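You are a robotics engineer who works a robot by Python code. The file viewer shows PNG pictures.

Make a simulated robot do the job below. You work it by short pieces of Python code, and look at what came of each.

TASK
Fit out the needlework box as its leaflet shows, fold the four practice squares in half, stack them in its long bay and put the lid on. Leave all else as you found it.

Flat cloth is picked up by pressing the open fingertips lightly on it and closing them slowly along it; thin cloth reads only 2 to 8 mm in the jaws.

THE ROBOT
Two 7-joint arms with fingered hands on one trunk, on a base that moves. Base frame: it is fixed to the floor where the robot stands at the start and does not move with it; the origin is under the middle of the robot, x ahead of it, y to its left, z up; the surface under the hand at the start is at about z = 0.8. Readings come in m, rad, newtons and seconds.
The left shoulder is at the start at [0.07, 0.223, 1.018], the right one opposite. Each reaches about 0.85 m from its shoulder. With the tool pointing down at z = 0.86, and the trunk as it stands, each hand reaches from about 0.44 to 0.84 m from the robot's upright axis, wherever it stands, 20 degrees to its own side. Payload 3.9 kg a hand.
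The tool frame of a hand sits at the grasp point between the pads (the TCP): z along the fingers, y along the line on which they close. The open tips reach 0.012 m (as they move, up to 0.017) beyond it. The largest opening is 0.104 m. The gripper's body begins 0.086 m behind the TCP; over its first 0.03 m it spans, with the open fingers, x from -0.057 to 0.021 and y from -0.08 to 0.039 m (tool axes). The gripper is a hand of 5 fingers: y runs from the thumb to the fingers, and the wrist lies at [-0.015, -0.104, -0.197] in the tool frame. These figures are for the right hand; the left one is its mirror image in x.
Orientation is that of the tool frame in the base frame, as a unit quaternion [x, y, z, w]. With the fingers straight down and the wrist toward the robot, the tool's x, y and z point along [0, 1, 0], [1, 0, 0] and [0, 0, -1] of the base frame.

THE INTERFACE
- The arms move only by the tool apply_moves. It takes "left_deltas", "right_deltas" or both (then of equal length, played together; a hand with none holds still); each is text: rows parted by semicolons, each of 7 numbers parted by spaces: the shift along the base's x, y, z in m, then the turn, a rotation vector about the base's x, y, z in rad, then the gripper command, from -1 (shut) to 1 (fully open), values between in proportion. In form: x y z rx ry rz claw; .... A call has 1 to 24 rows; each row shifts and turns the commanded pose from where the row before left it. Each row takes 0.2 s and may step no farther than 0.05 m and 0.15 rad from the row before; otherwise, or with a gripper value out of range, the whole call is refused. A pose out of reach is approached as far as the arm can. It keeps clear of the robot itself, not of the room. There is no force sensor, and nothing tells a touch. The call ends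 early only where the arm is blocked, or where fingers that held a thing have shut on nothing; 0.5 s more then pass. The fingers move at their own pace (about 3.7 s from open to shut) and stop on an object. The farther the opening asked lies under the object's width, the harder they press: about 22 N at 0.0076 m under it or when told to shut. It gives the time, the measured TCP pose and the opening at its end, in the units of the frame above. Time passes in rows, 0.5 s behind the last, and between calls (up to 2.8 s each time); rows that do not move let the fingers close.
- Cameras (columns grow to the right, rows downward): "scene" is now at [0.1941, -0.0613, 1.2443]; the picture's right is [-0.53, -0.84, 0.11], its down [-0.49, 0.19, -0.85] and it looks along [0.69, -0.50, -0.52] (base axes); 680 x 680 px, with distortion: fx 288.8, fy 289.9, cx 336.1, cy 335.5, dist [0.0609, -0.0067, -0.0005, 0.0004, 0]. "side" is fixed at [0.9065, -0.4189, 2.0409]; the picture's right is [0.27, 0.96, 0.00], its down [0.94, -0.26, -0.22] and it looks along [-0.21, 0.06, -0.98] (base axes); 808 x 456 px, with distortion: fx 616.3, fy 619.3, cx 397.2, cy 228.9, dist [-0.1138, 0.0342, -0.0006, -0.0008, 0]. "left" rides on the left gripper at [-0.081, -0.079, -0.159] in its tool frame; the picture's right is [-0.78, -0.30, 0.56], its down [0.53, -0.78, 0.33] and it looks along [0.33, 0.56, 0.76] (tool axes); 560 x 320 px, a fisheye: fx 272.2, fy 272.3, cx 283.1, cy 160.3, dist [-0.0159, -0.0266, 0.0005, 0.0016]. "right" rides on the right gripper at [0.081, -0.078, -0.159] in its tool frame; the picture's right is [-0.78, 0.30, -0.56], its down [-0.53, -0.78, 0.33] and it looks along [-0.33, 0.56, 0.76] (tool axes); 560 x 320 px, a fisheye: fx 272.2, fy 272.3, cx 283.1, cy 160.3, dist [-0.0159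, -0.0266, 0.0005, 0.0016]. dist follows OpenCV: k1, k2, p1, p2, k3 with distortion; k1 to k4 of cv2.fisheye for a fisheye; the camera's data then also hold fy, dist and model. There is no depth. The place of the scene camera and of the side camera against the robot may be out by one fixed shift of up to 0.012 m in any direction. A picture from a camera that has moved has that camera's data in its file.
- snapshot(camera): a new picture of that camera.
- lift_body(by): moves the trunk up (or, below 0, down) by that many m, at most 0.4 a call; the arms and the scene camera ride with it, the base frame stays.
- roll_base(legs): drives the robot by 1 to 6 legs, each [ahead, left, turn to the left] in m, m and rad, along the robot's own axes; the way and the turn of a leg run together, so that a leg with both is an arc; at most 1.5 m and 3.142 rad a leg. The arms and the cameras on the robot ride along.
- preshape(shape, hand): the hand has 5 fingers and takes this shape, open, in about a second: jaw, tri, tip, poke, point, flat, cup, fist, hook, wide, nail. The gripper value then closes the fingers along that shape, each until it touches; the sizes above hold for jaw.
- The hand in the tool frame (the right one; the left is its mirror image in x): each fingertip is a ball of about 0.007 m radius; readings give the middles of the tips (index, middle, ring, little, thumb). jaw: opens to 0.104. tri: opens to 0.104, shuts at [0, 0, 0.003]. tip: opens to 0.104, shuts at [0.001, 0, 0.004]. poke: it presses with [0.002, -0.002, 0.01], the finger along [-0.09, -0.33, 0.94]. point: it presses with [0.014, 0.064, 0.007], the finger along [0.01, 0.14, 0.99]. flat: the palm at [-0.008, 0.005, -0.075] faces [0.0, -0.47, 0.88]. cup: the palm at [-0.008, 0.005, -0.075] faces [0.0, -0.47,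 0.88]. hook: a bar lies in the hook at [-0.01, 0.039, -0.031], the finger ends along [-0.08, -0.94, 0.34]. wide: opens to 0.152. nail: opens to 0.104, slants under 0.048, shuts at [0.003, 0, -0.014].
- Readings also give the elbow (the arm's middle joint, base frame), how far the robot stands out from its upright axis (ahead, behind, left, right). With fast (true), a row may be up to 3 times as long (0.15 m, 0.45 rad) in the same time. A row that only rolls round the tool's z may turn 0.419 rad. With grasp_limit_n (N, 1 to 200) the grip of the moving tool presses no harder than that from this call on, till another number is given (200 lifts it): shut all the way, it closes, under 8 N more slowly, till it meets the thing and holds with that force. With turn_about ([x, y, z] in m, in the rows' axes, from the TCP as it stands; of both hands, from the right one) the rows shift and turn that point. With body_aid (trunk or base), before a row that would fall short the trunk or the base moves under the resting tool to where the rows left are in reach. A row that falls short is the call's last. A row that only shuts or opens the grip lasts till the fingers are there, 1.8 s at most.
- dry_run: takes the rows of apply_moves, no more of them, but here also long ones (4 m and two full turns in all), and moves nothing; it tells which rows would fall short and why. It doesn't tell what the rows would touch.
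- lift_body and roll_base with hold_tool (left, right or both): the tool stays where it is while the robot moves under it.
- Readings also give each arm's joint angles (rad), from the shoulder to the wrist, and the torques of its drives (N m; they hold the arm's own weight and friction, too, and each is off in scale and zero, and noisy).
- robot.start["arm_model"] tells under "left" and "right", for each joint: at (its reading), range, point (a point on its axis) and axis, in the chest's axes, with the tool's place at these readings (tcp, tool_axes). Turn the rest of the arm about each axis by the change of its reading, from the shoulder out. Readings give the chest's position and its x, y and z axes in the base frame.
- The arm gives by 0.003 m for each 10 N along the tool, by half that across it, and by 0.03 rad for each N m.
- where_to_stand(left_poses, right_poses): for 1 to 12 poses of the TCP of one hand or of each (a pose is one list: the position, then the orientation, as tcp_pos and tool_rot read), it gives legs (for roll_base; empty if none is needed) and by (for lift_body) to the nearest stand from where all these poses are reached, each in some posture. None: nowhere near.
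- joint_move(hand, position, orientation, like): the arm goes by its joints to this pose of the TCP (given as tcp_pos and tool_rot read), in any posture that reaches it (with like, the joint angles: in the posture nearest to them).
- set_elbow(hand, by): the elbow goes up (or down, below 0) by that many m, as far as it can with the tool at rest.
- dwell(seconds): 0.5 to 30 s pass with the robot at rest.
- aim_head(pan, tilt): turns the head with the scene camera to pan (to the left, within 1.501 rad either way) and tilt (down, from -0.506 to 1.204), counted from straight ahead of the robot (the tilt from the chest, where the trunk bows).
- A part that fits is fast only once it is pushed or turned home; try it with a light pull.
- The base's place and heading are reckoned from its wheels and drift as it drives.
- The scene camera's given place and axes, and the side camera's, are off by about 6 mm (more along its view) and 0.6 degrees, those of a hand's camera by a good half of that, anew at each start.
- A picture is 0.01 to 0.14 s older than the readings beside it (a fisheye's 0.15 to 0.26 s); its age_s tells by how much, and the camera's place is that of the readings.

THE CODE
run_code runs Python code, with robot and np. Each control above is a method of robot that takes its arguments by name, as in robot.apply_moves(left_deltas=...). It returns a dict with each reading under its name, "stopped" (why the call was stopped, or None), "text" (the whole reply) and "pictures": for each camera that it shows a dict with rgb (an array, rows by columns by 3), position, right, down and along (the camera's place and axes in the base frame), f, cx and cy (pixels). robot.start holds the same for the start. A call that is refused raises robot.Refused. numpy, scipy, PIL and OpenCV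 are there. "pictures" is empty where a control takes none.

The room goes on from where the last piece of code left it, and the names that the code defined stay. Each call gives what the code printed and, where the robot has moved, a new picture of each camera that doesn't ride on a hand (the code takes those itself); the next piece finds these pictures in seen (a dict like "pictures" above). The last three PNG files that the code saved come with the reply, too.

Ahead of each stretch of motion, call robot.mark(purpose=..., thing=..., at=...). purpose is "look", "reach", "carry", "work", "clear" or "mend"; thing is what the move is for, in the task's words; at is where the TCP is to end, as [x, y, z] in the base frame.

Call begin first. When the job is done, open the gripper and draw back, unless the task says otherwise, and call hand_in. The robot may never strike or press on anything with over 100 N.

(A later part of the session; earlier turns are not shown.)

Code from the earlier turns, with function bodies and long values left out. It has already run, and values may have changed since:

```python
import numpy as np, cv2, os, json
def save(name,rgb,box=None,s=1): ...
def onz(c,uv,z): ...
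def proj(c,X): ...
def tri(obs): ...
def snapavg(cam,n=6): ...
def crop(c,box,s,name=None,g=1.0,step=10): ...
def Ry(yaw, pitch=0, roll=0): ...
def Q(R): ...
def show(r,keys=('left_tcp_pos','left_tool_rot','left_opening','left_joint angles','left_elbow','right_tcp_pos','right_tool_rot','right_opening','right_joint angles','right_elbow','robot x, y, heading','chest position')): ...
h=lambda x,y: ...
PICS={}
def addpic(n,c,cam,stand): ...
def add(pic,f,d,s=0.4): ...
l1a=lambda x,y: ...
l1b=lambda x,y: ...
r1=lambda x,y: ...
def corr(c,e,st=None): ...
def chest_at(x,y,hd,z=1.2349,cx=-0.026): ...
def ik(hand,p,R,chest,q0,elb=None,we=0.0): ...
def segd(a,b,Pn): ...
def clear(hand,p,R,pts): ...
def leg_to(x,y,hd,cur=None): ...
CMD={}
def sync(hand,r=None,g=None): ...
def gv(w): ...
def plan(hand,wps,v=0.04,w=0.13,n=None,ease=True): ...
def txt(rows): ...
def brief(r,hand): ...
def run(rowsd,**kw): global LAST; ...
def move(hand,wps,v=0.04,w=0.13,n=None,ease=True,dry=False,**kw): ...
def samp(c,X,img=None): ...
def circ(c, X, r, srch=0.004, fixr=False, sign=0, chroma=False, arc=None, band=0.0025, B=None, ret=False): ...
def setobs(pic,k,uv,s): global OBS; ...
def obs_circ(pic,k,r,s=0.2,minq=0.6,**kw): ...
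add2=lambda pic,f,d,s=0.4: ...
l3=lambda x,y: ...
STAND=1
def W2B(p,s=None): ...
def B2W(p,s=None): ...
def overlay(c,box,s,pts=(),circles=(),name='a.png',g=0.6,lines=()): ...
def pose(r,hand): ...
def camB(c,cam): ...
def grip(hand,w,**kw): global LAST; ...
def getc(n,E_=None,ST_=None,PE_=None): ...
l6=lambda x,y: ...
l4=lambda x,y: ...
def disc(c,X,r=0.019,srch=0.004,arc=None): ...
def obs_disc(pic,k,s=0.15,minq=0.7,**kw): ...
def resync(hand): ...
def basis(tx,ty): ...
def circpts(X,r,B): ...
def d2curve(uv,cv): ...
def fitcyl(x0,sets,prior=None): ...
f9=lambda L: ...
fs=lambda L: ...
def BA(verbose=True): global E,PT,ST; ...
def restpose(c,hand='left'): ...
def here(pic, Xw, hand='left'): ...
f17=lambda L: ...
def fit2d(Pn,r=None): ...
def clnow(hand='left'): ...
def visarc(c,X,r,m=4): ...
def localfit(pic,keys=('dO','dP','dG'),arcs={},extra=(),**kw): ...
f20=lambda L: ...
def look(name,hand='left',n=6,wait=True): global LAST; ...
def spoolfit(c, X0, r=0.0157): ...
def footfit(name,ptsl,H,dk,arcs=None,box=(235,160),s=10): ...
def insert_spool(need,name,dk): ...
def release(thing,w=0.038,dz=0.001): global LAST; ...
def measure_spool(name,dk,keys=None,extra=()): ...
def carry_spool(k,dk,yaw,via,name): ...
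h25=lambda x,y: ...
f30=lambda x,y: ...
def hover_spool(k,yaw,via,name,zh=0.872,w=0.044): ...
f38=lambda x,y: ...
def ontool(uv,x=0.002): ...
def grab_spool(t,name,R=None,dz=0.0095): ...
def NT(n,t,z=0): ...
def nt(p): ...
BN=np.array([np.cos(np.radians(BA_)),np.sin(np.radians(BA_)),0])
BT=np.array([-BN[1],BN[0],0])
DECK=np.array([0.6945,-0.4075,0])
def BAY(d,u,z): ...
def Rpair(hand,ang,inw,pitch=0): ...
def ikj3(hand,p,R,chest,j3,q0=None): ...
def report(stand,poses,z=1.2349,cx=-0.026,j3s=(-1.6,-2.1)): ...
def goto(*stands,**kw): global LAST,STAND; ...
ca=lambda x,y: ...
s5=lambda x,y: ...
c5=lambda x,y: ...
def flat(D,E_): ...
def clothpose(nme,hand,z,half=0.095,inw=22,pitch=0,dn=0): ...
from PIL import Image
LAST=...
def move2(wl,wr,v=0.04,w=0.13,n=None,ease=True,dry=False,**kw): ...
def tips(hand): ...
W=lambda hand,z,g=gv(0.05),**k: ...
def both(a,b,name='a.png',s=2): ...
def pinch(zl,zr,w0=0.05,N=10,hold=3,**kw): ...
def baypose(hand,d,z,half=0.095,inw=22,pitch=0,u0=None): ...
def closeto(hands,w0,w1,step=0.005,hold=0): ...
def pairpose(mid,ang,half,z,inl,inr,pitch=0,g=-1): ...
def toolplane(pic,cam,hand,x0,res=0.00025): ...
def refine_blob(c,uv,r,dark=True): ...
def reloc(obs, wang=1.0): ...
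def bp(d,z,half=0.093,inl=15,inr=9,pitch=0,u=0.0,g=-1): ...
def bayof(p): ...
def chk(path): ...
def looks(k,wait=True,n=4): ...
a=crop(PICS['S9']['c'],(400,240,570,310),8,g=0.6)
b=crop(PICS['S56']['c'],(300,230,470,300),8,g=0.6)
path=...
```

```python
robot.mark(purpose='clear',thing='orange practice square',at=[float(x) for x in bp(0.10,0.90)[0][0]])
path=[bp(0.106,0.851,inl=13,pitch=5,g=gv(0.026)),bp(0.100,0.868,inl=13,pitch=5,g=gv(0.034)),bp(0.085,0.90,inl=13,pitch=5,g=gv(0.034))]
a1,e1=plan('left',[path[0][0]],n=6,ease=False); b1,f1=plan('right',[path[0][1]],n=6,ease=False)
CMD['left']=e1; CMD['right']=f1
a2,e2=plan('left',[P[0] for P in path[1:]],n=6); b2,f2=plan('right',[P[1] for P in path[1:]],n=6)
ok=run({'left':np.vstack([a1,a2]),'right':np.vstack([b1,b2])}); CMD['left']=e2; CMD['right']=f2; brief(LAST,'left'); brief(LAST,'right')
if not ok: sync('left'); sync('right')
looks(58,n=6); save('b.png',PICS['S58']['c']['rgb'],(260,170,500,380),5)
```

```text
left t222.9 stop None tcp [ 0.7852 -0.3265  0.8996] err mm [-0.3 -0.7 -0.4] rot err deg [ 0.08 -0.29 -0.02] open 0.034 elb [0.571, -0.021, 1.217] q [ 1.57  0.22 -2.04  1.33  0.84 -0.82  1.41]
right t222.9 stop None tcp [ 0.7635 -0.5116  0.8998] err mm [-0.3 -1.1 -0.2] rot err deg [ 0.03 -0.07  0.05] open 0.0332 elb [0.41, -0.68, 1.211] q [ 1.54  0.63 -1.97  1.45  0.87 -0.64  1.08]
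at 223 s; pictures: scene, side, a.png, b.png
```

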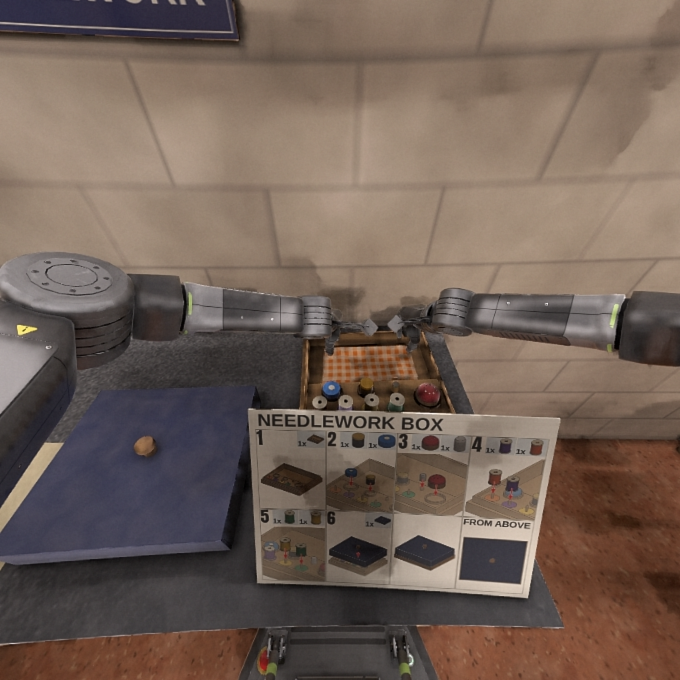

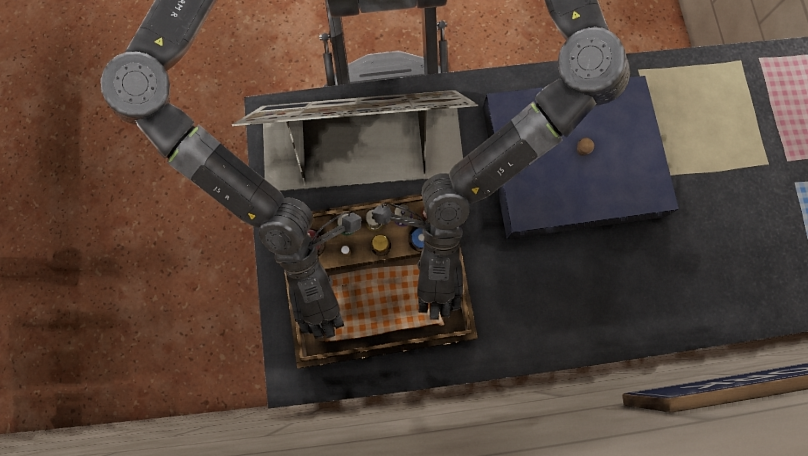

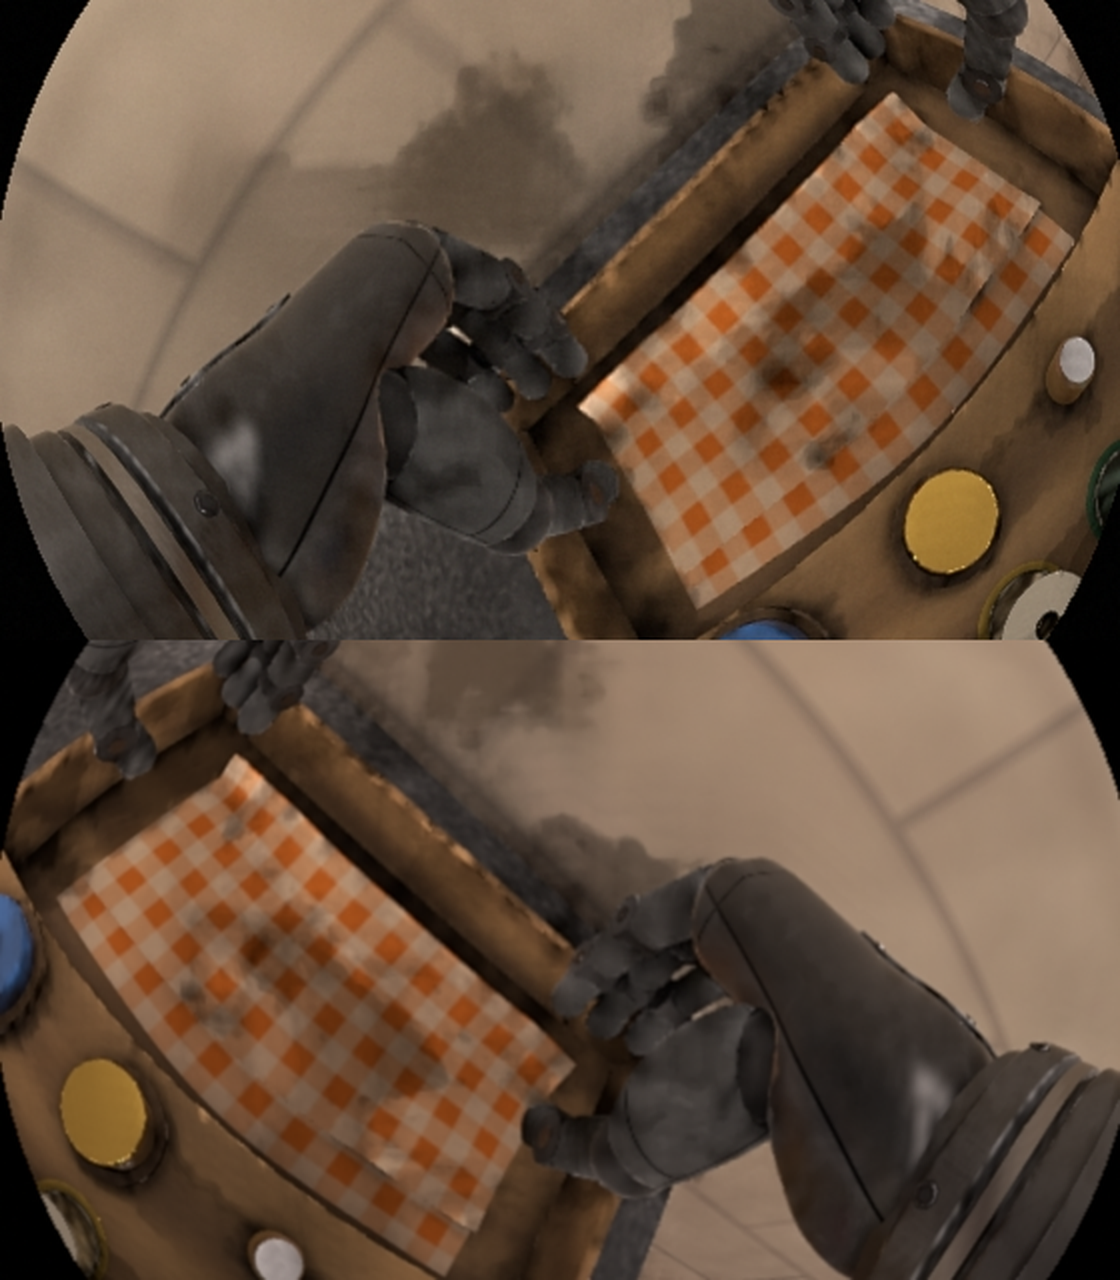

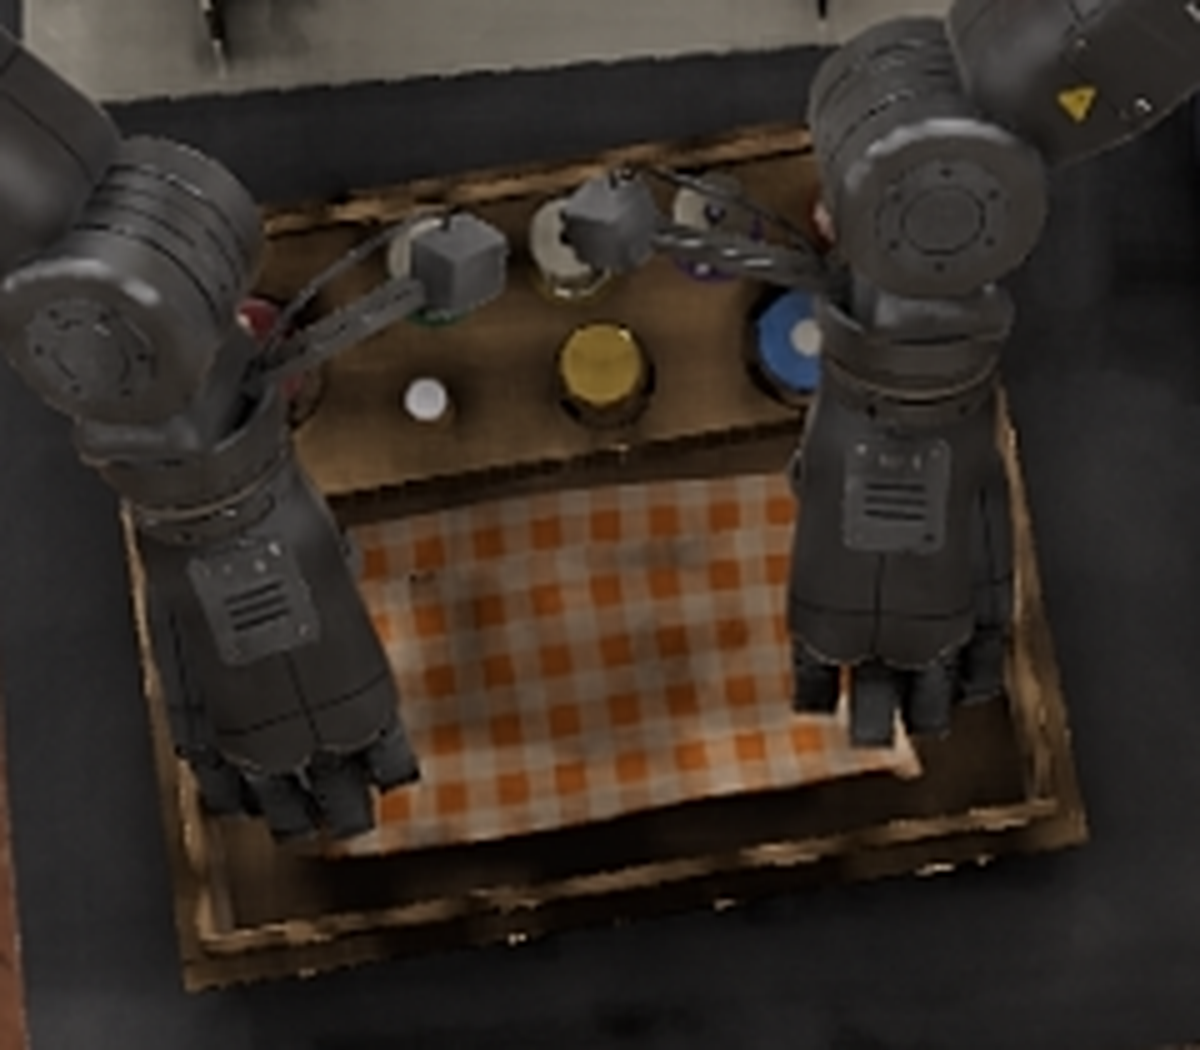

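```python
def bw(X): v=np.array(X)-DECK; return np.round([v@BN,v@BT,X[2]],4)
cl,cr,sd=getc('L58'),getc('R58'),getc('S58')
for nm,ob in dict(crestR=[(cl,(446,45.7)),(cr,(287.3,212.3))],crestL=[(cl,(289.2,203.3)),(cr,(117.3,57.3)),(sd,(443.6,324))],topR=[(cl,(519.8,101)),(cr,(238,295.5))],botR=[(cl,(536.8,120)),(cr,(222.5,316.5))],botL=[(cl,(349,304.3)),(cr,(29,130))]).items():
    X,e=tri(ob); print(nm,bw(X),e)
def bayview(pic,z=0.82,res=0.0004):
    c=getc(pic); ds=np.arange(0.19,-0.02,-res); us=np.arange(0.17,-0.17,-res); D_,U_=np.meshgrid(ds,us,indexing='ij')
    X=DECK+D_.ravel()[:,None]*BN+U_.ravel()[:,None]*BT+[0,0,z]; uv=proj(c,X).astype(np.float32)
    im=cv2.remap(c['rgb'],uv[:,0].reshape(D_.shape),uv[:,1].reshape(D_.shape),cv2.INTER_CUBIC)
    for d in np.arange(0,0.18,0.02):
        r=int((0.19-d)/res); cv2.putText(im,'%.2f'%d,(2,r+4),0,0.4,(0,255,255),1)
        for u in np.arange(-0.15,0.16,0.05): cv2.drawMarker(im,(int((0.17-u)/res),r),(0,255,255),cv2.MARKER_CROSS,5,1)
    return im
Image.fromarray(np.vstack([np.hstack([bayview('L58'),bayview('R58')]),np.hstack([bayview('S58'),bayview('C58')])])).save('a.png')
```

```text
crestR [ 0.1465 -0.1407  0.814 ] [0.0003, 0.0003]
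crestL [0.1423 0.1173 0.823 ] [0.0007, 0.0008, 0.0001]
topR [ 0.038  -0.1384  0.8009] [0.0006, 0.0006]
botR [ 0.011  -0.1366  0.7955] [0.0008, 0.0008]
botL [0.0201 0.1291 0.7994] [0.0007, 0.0007]
at 223 s; pictures: a.png
```

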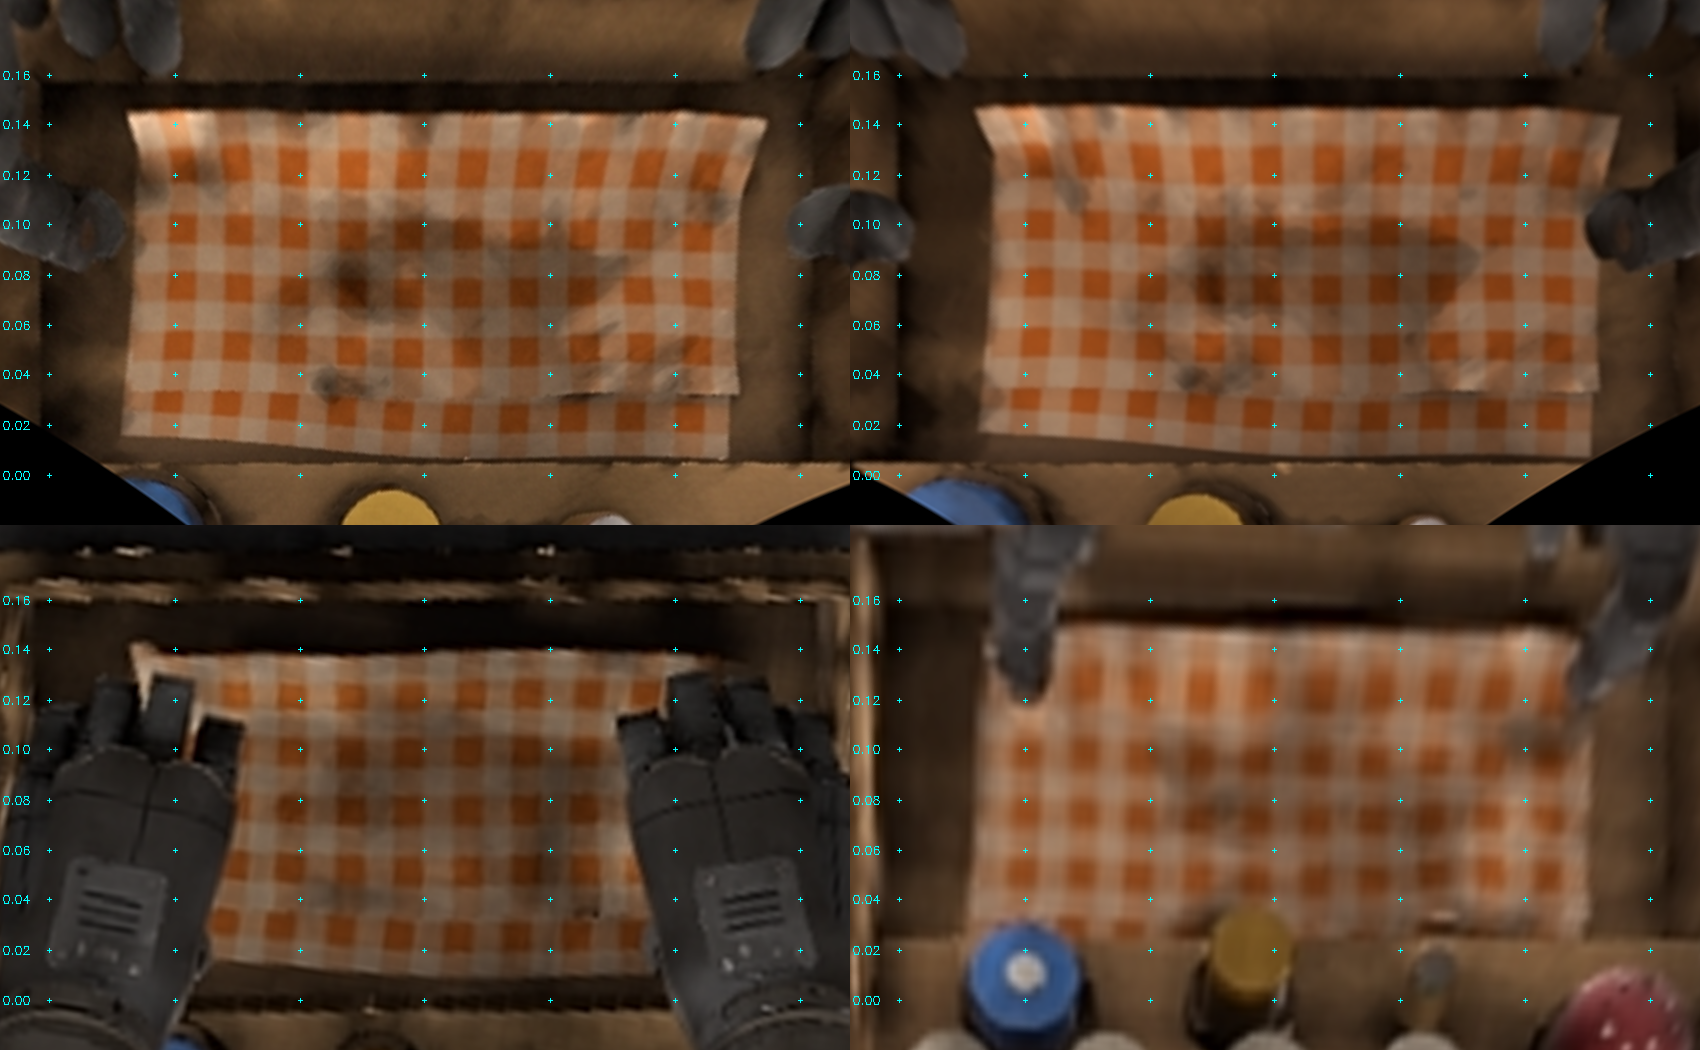

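```python
robot.mark(purpose='work',thing='orange practice square',at=[float(x) for x in bp(0.058,0.826)[0][0]])
g34=gv(0.034)
path=[bp(0.082,0.845,inl=13,pitch=5,g=g34),bp(0.082,0.8275,inl=13,pitch=5,g=g34)]
chk(path+[bp(0.056,0.825,inl=13,pitch=5,g=g34)])
move2([P[0] for P in path],[P[1] for P in path],n=8); print(clnow('left'),clnow('right')); print(LAST['left_joint torques'],LAST['right_joint torques']); print(tips('left')[[0,1,4]],tips('right')[[0,1,4]])
```

```text
left ['e0.000 c0.056', 'e0.000 c0.049', 'e0.000 c0.038'] [ 1.41  0.21 -2.04  1.32  0.64 -0.83  1.54]
right ['e0.000 c0.041', 'e0.000 c0.032', 'e0.000 c0.022'] [ 1.38  0.63 -1.97  1.45  0.62 -0.61  1.27]
left t225.5 stop None tcp [ 0.782  -0.3268  0.8269] err mm [-0.5 -1.3 -0.6] rot err deg [ 0.2  -0.07 -0.02] open 0.034 elb [0.565, -0.037, 1.169] q [ 1.43  0.16 -2.07  1.2   0.72 -0.75  1.48]
right t225.5 stop None tcp [ 0.7609 -0.511   0.8276] err mm [ 0.  -0.8  0.1] rot err deg [ 0.19 -0.07  0.22] open 0.0332 elb [0.415, -0.666, 1.166] q [ 1.38  0.58 -1.96  1.33  0.72 -0.56  1.17]
   clear {'up': 0.107, 'fore': 0.047, 'hand': 0.125, 'cam': 0.164}
   clear {'up': 0.069, 'fore': 0.026, 'hand': 0.141, 'cam': 0.171}
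0.04680330865195989 0.026397220344547556
[18.92, -0.71, 6.48, -0.2, -0.6, 0.07, 0.04] [17.03, 0.57, 6.77, 0.44, -0.33, 0.37, -0.12]
[[-0.0069  0.024   0.004 ]
 [ 0.0113  0.0235  0.0045]
 [-0.0002 -0.0248  0.0032]] [[ 0.0066  0.024   0.0037]
 [-0.01    0.024   0.0036]
 [-0.0002 -0.0248  0.003 ]]
at 226 s; pictures: scene, side
```

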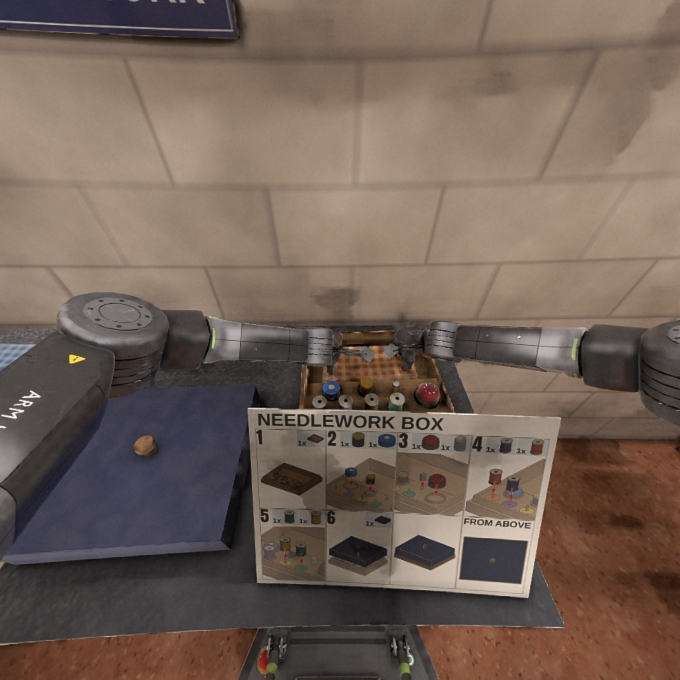

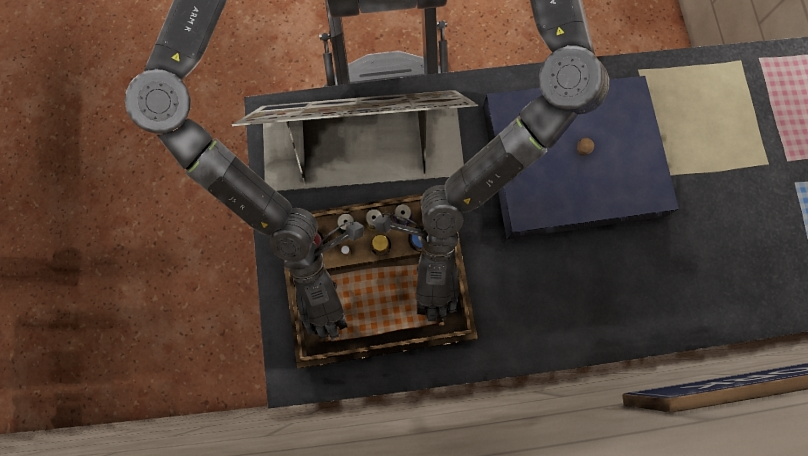

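```python
P=bp(0.082,0.8243,inl=13,pitch=5,g=g34); move2([P[0]],[P[1]],n=2); print(LAST['left_joint torques'],LAST['right_joint torques']); print(tips('left')[[0,1,4]],tips('right')[[0,1,4]])
looks(59,wait=False,n=3)
```

```text
left t226.1 stop None tcp [ 0.7817 -0.3264  0.8262] err mm [-0.8 -0.9  1.9] rot err deg [ 0.04 -0.04 -0.03] open 0.0344 elb [0.565, -0.037, 1.168] q [ 1.42  0.16 -2.07  1.2   0.72 -0.74  1.47]
right t226.1 stop None tcp [ 0.7609 -0.5108  0.8269] err mm [ 0.  -0.6  2.6] rot err deg [ 0.2  -0.07  0.06] open 0.034 elb [0.416, -0.665, 1.165] q [ 1.38  0.57 -1.96  1.32  0.72 -0.55  1.17]
[17.51, -0.37, 5.5, -0.67, -0.29, 0.15, -0.08] [14.25, 0.4, 4.99, 0.03, -0.18, 0.22, -0.17]
[[-0.0069  0.024   0.004 ]
 [ 0.0113  0.0235  0.0045]
 [-0.0002 -0.0248  0.0032]] [[ 0.0066  0.024   0.0037]
 [-0.01    0.024   0.0036]
 [-0.0002 -0.0248  0.003 ]]
at 226 s; pictures: scene, side, a.png
```

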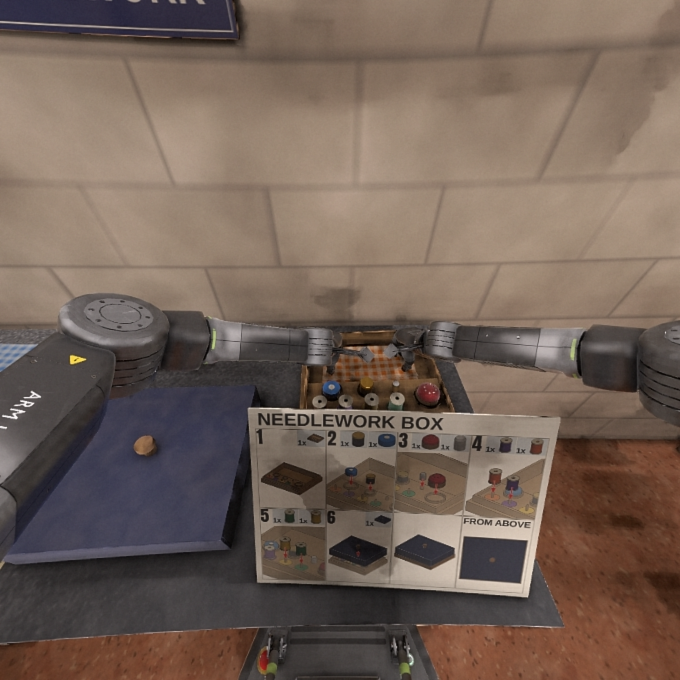

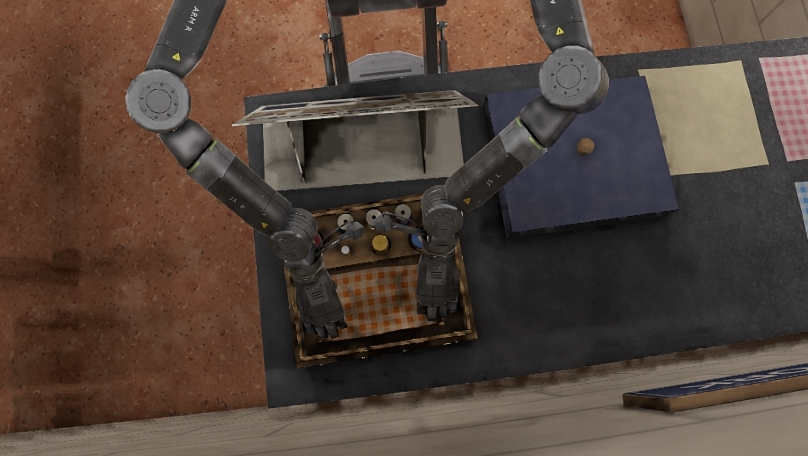

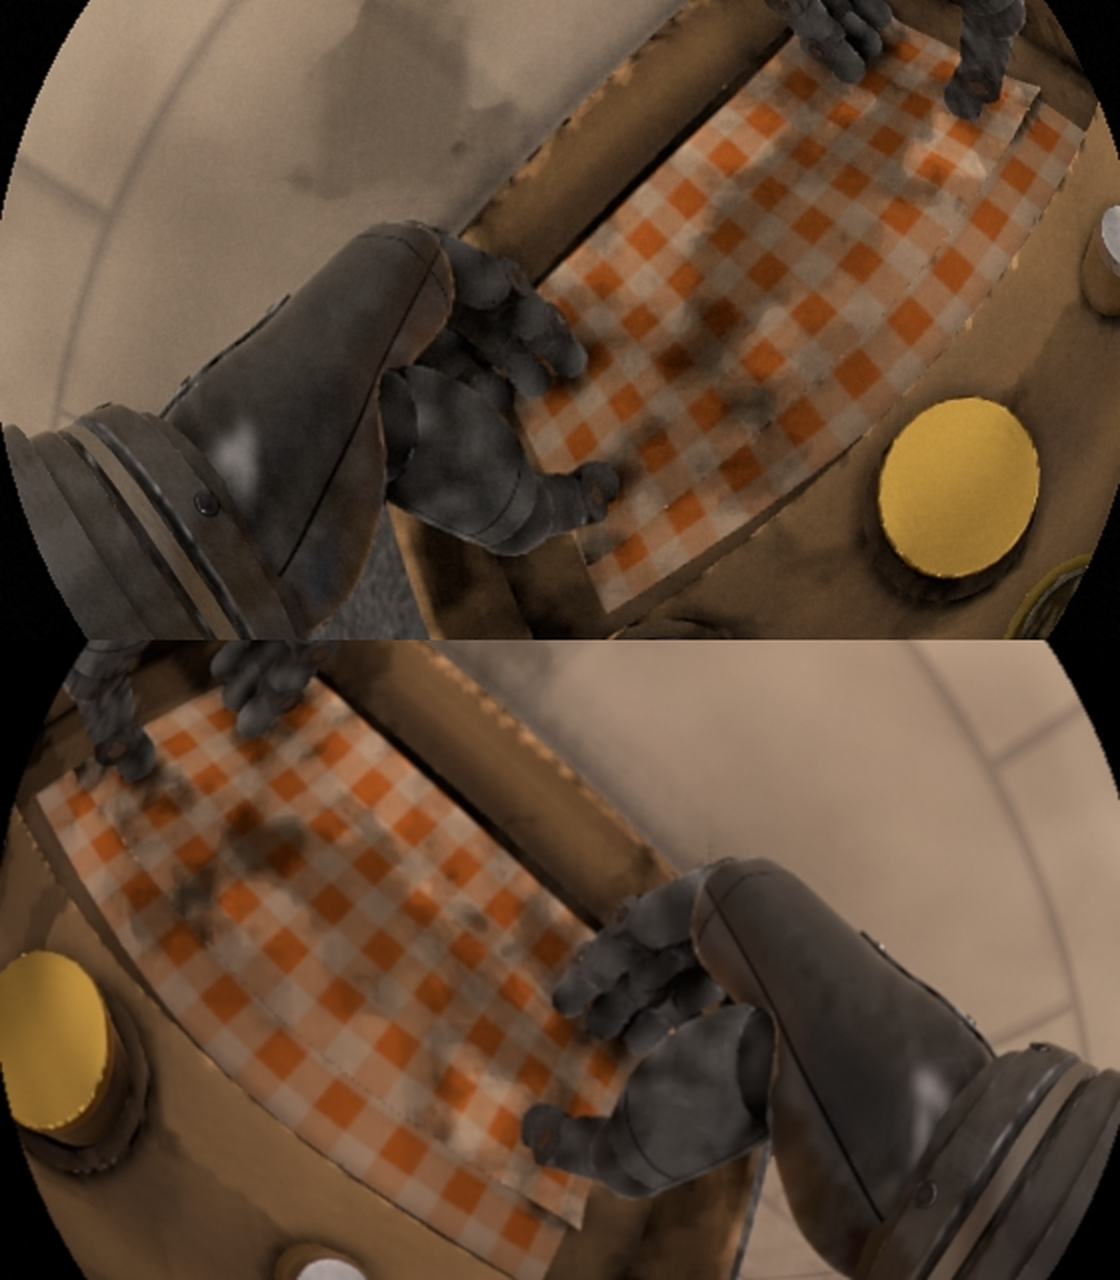

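```python
def shift(hand,dd,dz=0,du=0):
    p,R,g=CMD[hand]; v=W2B(BAY(dd,du,dz))-W2B(BAY(0,0,0)); return [(p+v,R,g)]
move2(shift('left',-0.009,0.0),shift('right',-0.011,0.0007),n=4,ease=False); print(LAST['left_joint torques'],LAST['right_joint torques']); print(tips('left')[[0,1,4]],tips('right')[[0,1,4]])
looks(60,n=4); clnow('right')
Image.fromarray(np.vstack([np.hstack([bayview('L59'),bayview('S59')]),np.hstack([bayview('L60'),bayview('S60')])])).save('b.png')
```

```text
left t227.4 stop None tcp [ 0.7743 -0.3252  0.8261] err mm [ 0.7 -0.8  1.8] rot err deg [ 0.2  -0.07 -0.02] open 0.0344 elb [0.563, -0.028, 1.159] q [ 1.39  0.19 -2.    1.23  0.67 -0.79  1.46]
right t227.4 stop None tcp [ 0.7507 -0.5096  0.827 ] err mm [ 0.8 -0.7  2. ] rot err deg [0.19 0.1  0.05] open 0.0332 elb [0.41, -0.671, 1.165] q [ 1.37  0.6  -1.95  1.37  0.68 -0.58  1.2 ]
[15.61, 0.12, 5.35, 0.35, -0.21, 0.15, -0.05] [14.16, 1.34, 4.37, 0.72, 0.02, 0.03, -0.23]
[[-0.0069  0.024   0.004 ]
 [ 0.0113  0.0235  0.0045]
 [-0.0002 -0.0234  0.0028]] [[ 0.0066  0.024   0.0037]
 [-0.01    0.024   0.0036]
 [ 0.0005 -0.0244  0.0029]]
   clear {'up': 0.074, 'fore': 0.022, 'hand': 0.131, 'cam': 0.162}
at 228 s; pictures: scene, side, a.png, b.png
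```

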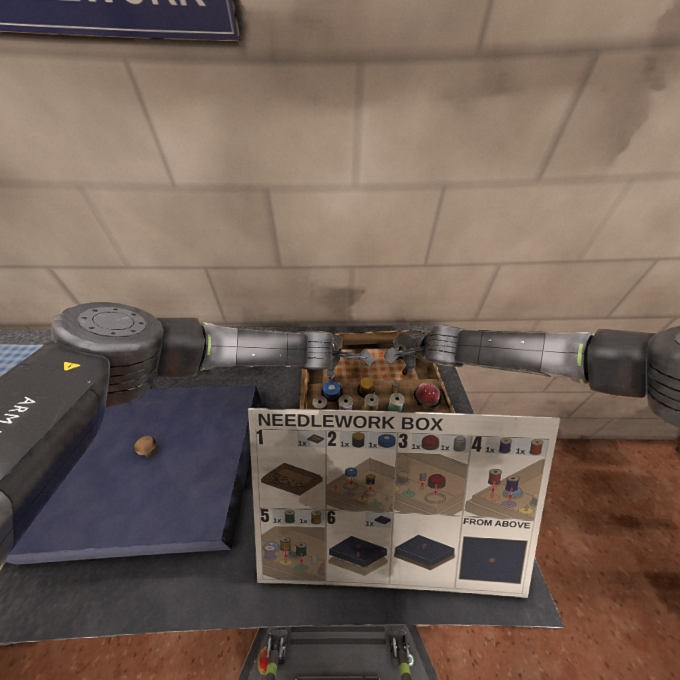

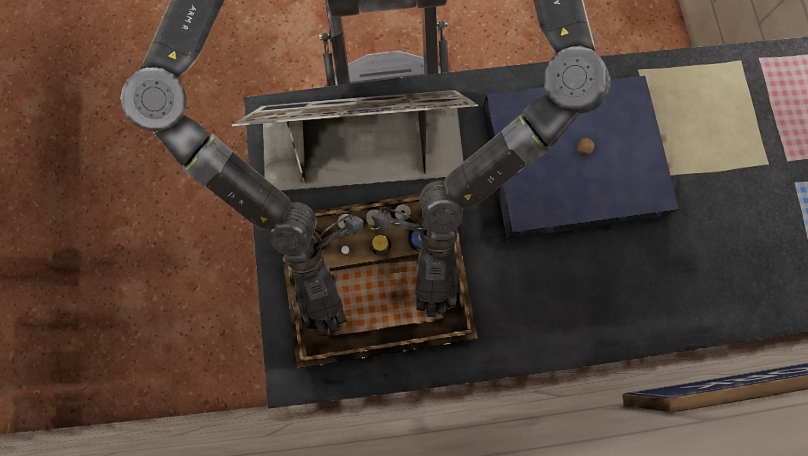

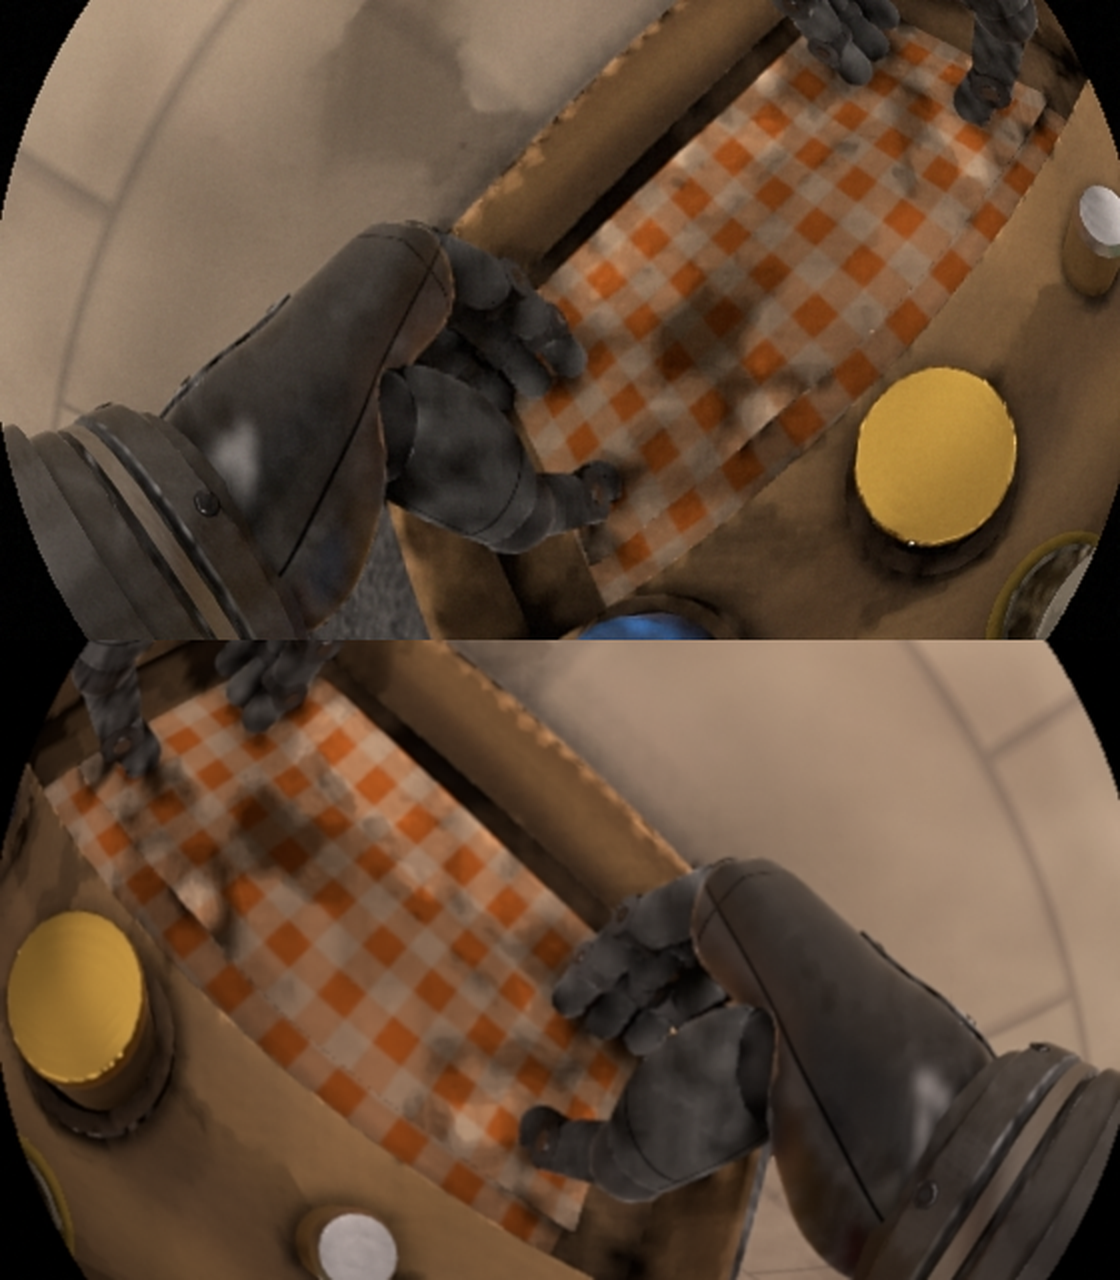

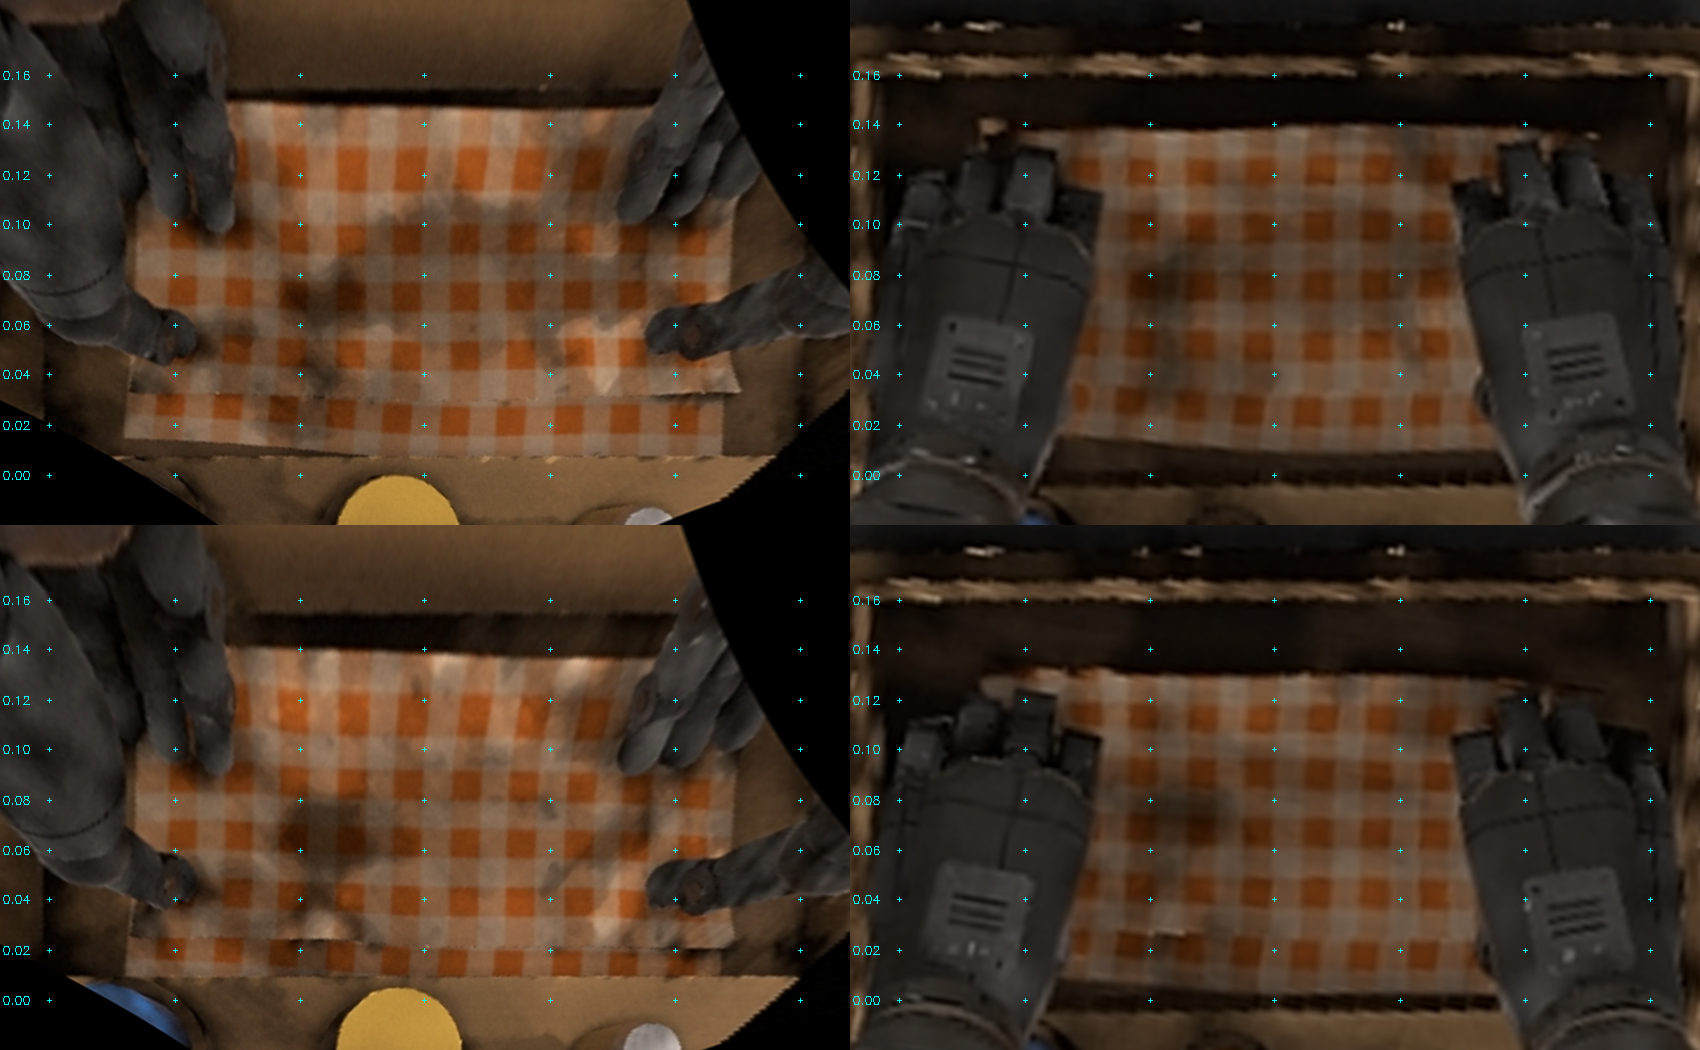

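```python
move2(shift('left',0.010,0.0),shift('right',0.013,0.0),n=3,ease=False)
robot.mark(purpose='clear',thing='orange practice square',at=[float(x) for x in bp(0.08,1.0,u=0.1)[0][0]])
g48=gv(0.048)
path=[bp(0.083,0.85,inl=13,pitch=4,g=g34),bp(0.083,0.91,inl=12,pitch=2,g=g34,u=0.01),bp(0.08,1.0,half=0.094,inl=9,inr=9,pitch=2,u=0.11,g=g48)]
chk(path)
move2([P[0] for P in path],[P[1] for P in path],v=0.025); clnow('left'); clnow('right')
looks(61,wait=False,n=5); Image.fromarray(np.hstack([bayview('R61'),bayview('S61')])).save('b.png')
```

```text
left t229.2 stop None tcp [ 0.7818 -0.3276  0.8267] err mm [-1.7 -2.   2.4] rot err deg [ 0.17  0.18 -0.18] open 0.0356 elb [0.563, -0.033, 1.158] q [ 1.38  0.18 -2.    1.18  0.71 -0.77  1.41]
right t229.2 stop None tcp [ 0.7625 -0.5109  0.827 ] err mm [-0.3 -0.5  2. ] rot err deg [0.19 0.26 0.05] open 0.0356 elb [0.417, -0.662, 1.165] q [ 1.38  0.56 -1.96  1.3   0.74 -0.55  1.15]
left ['e0.000 c0.059', 'e0.000 c0.094', 'e0.000 c0.157'] [ 1.79  0.53 -2.    1.57  1.1  -0.9   1.19]
right ['e0.000 c0.045', 'e0.000 c0.083', 'e0.000 c0.146'] [ 1.76  0.41 -1.96  1.47  1.15 -0.86  1.1 ]
left t232.4 stop None tcp [ 0.7932 -0.2162  0.9993] err mm [-0.3 -1.2 -0.7] rot err deg [-0.05 -0.1  -0.24] open 0.0472 elb [0.551, 0.089, 1.267] q [ 1.73  0.56 -1.92  1.58  1.05 -0.94  1.17]
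right t232.4 stop None tcp [ 0.7716 -0.4013  0.9998] err mm [ 0.   0.4 -0.2] rot err deg [ 0.35  0.12 -0.03] open 0.0476 elb [0.449, -0.625, 1.267] q [ 1.72  0.42 -1.91  1.48  1.12 -0.9   1.09]
   clear {'up': 0.236, 'fore': 0.151, 'hand': 0.161, 'cam': 0.175}
   clear {'up': 0.138, 'fore': 0.141, 'hand': 0.176, 'cam': 0.18}
at 232 s; pictures: scene, side, a.png, b.png
```

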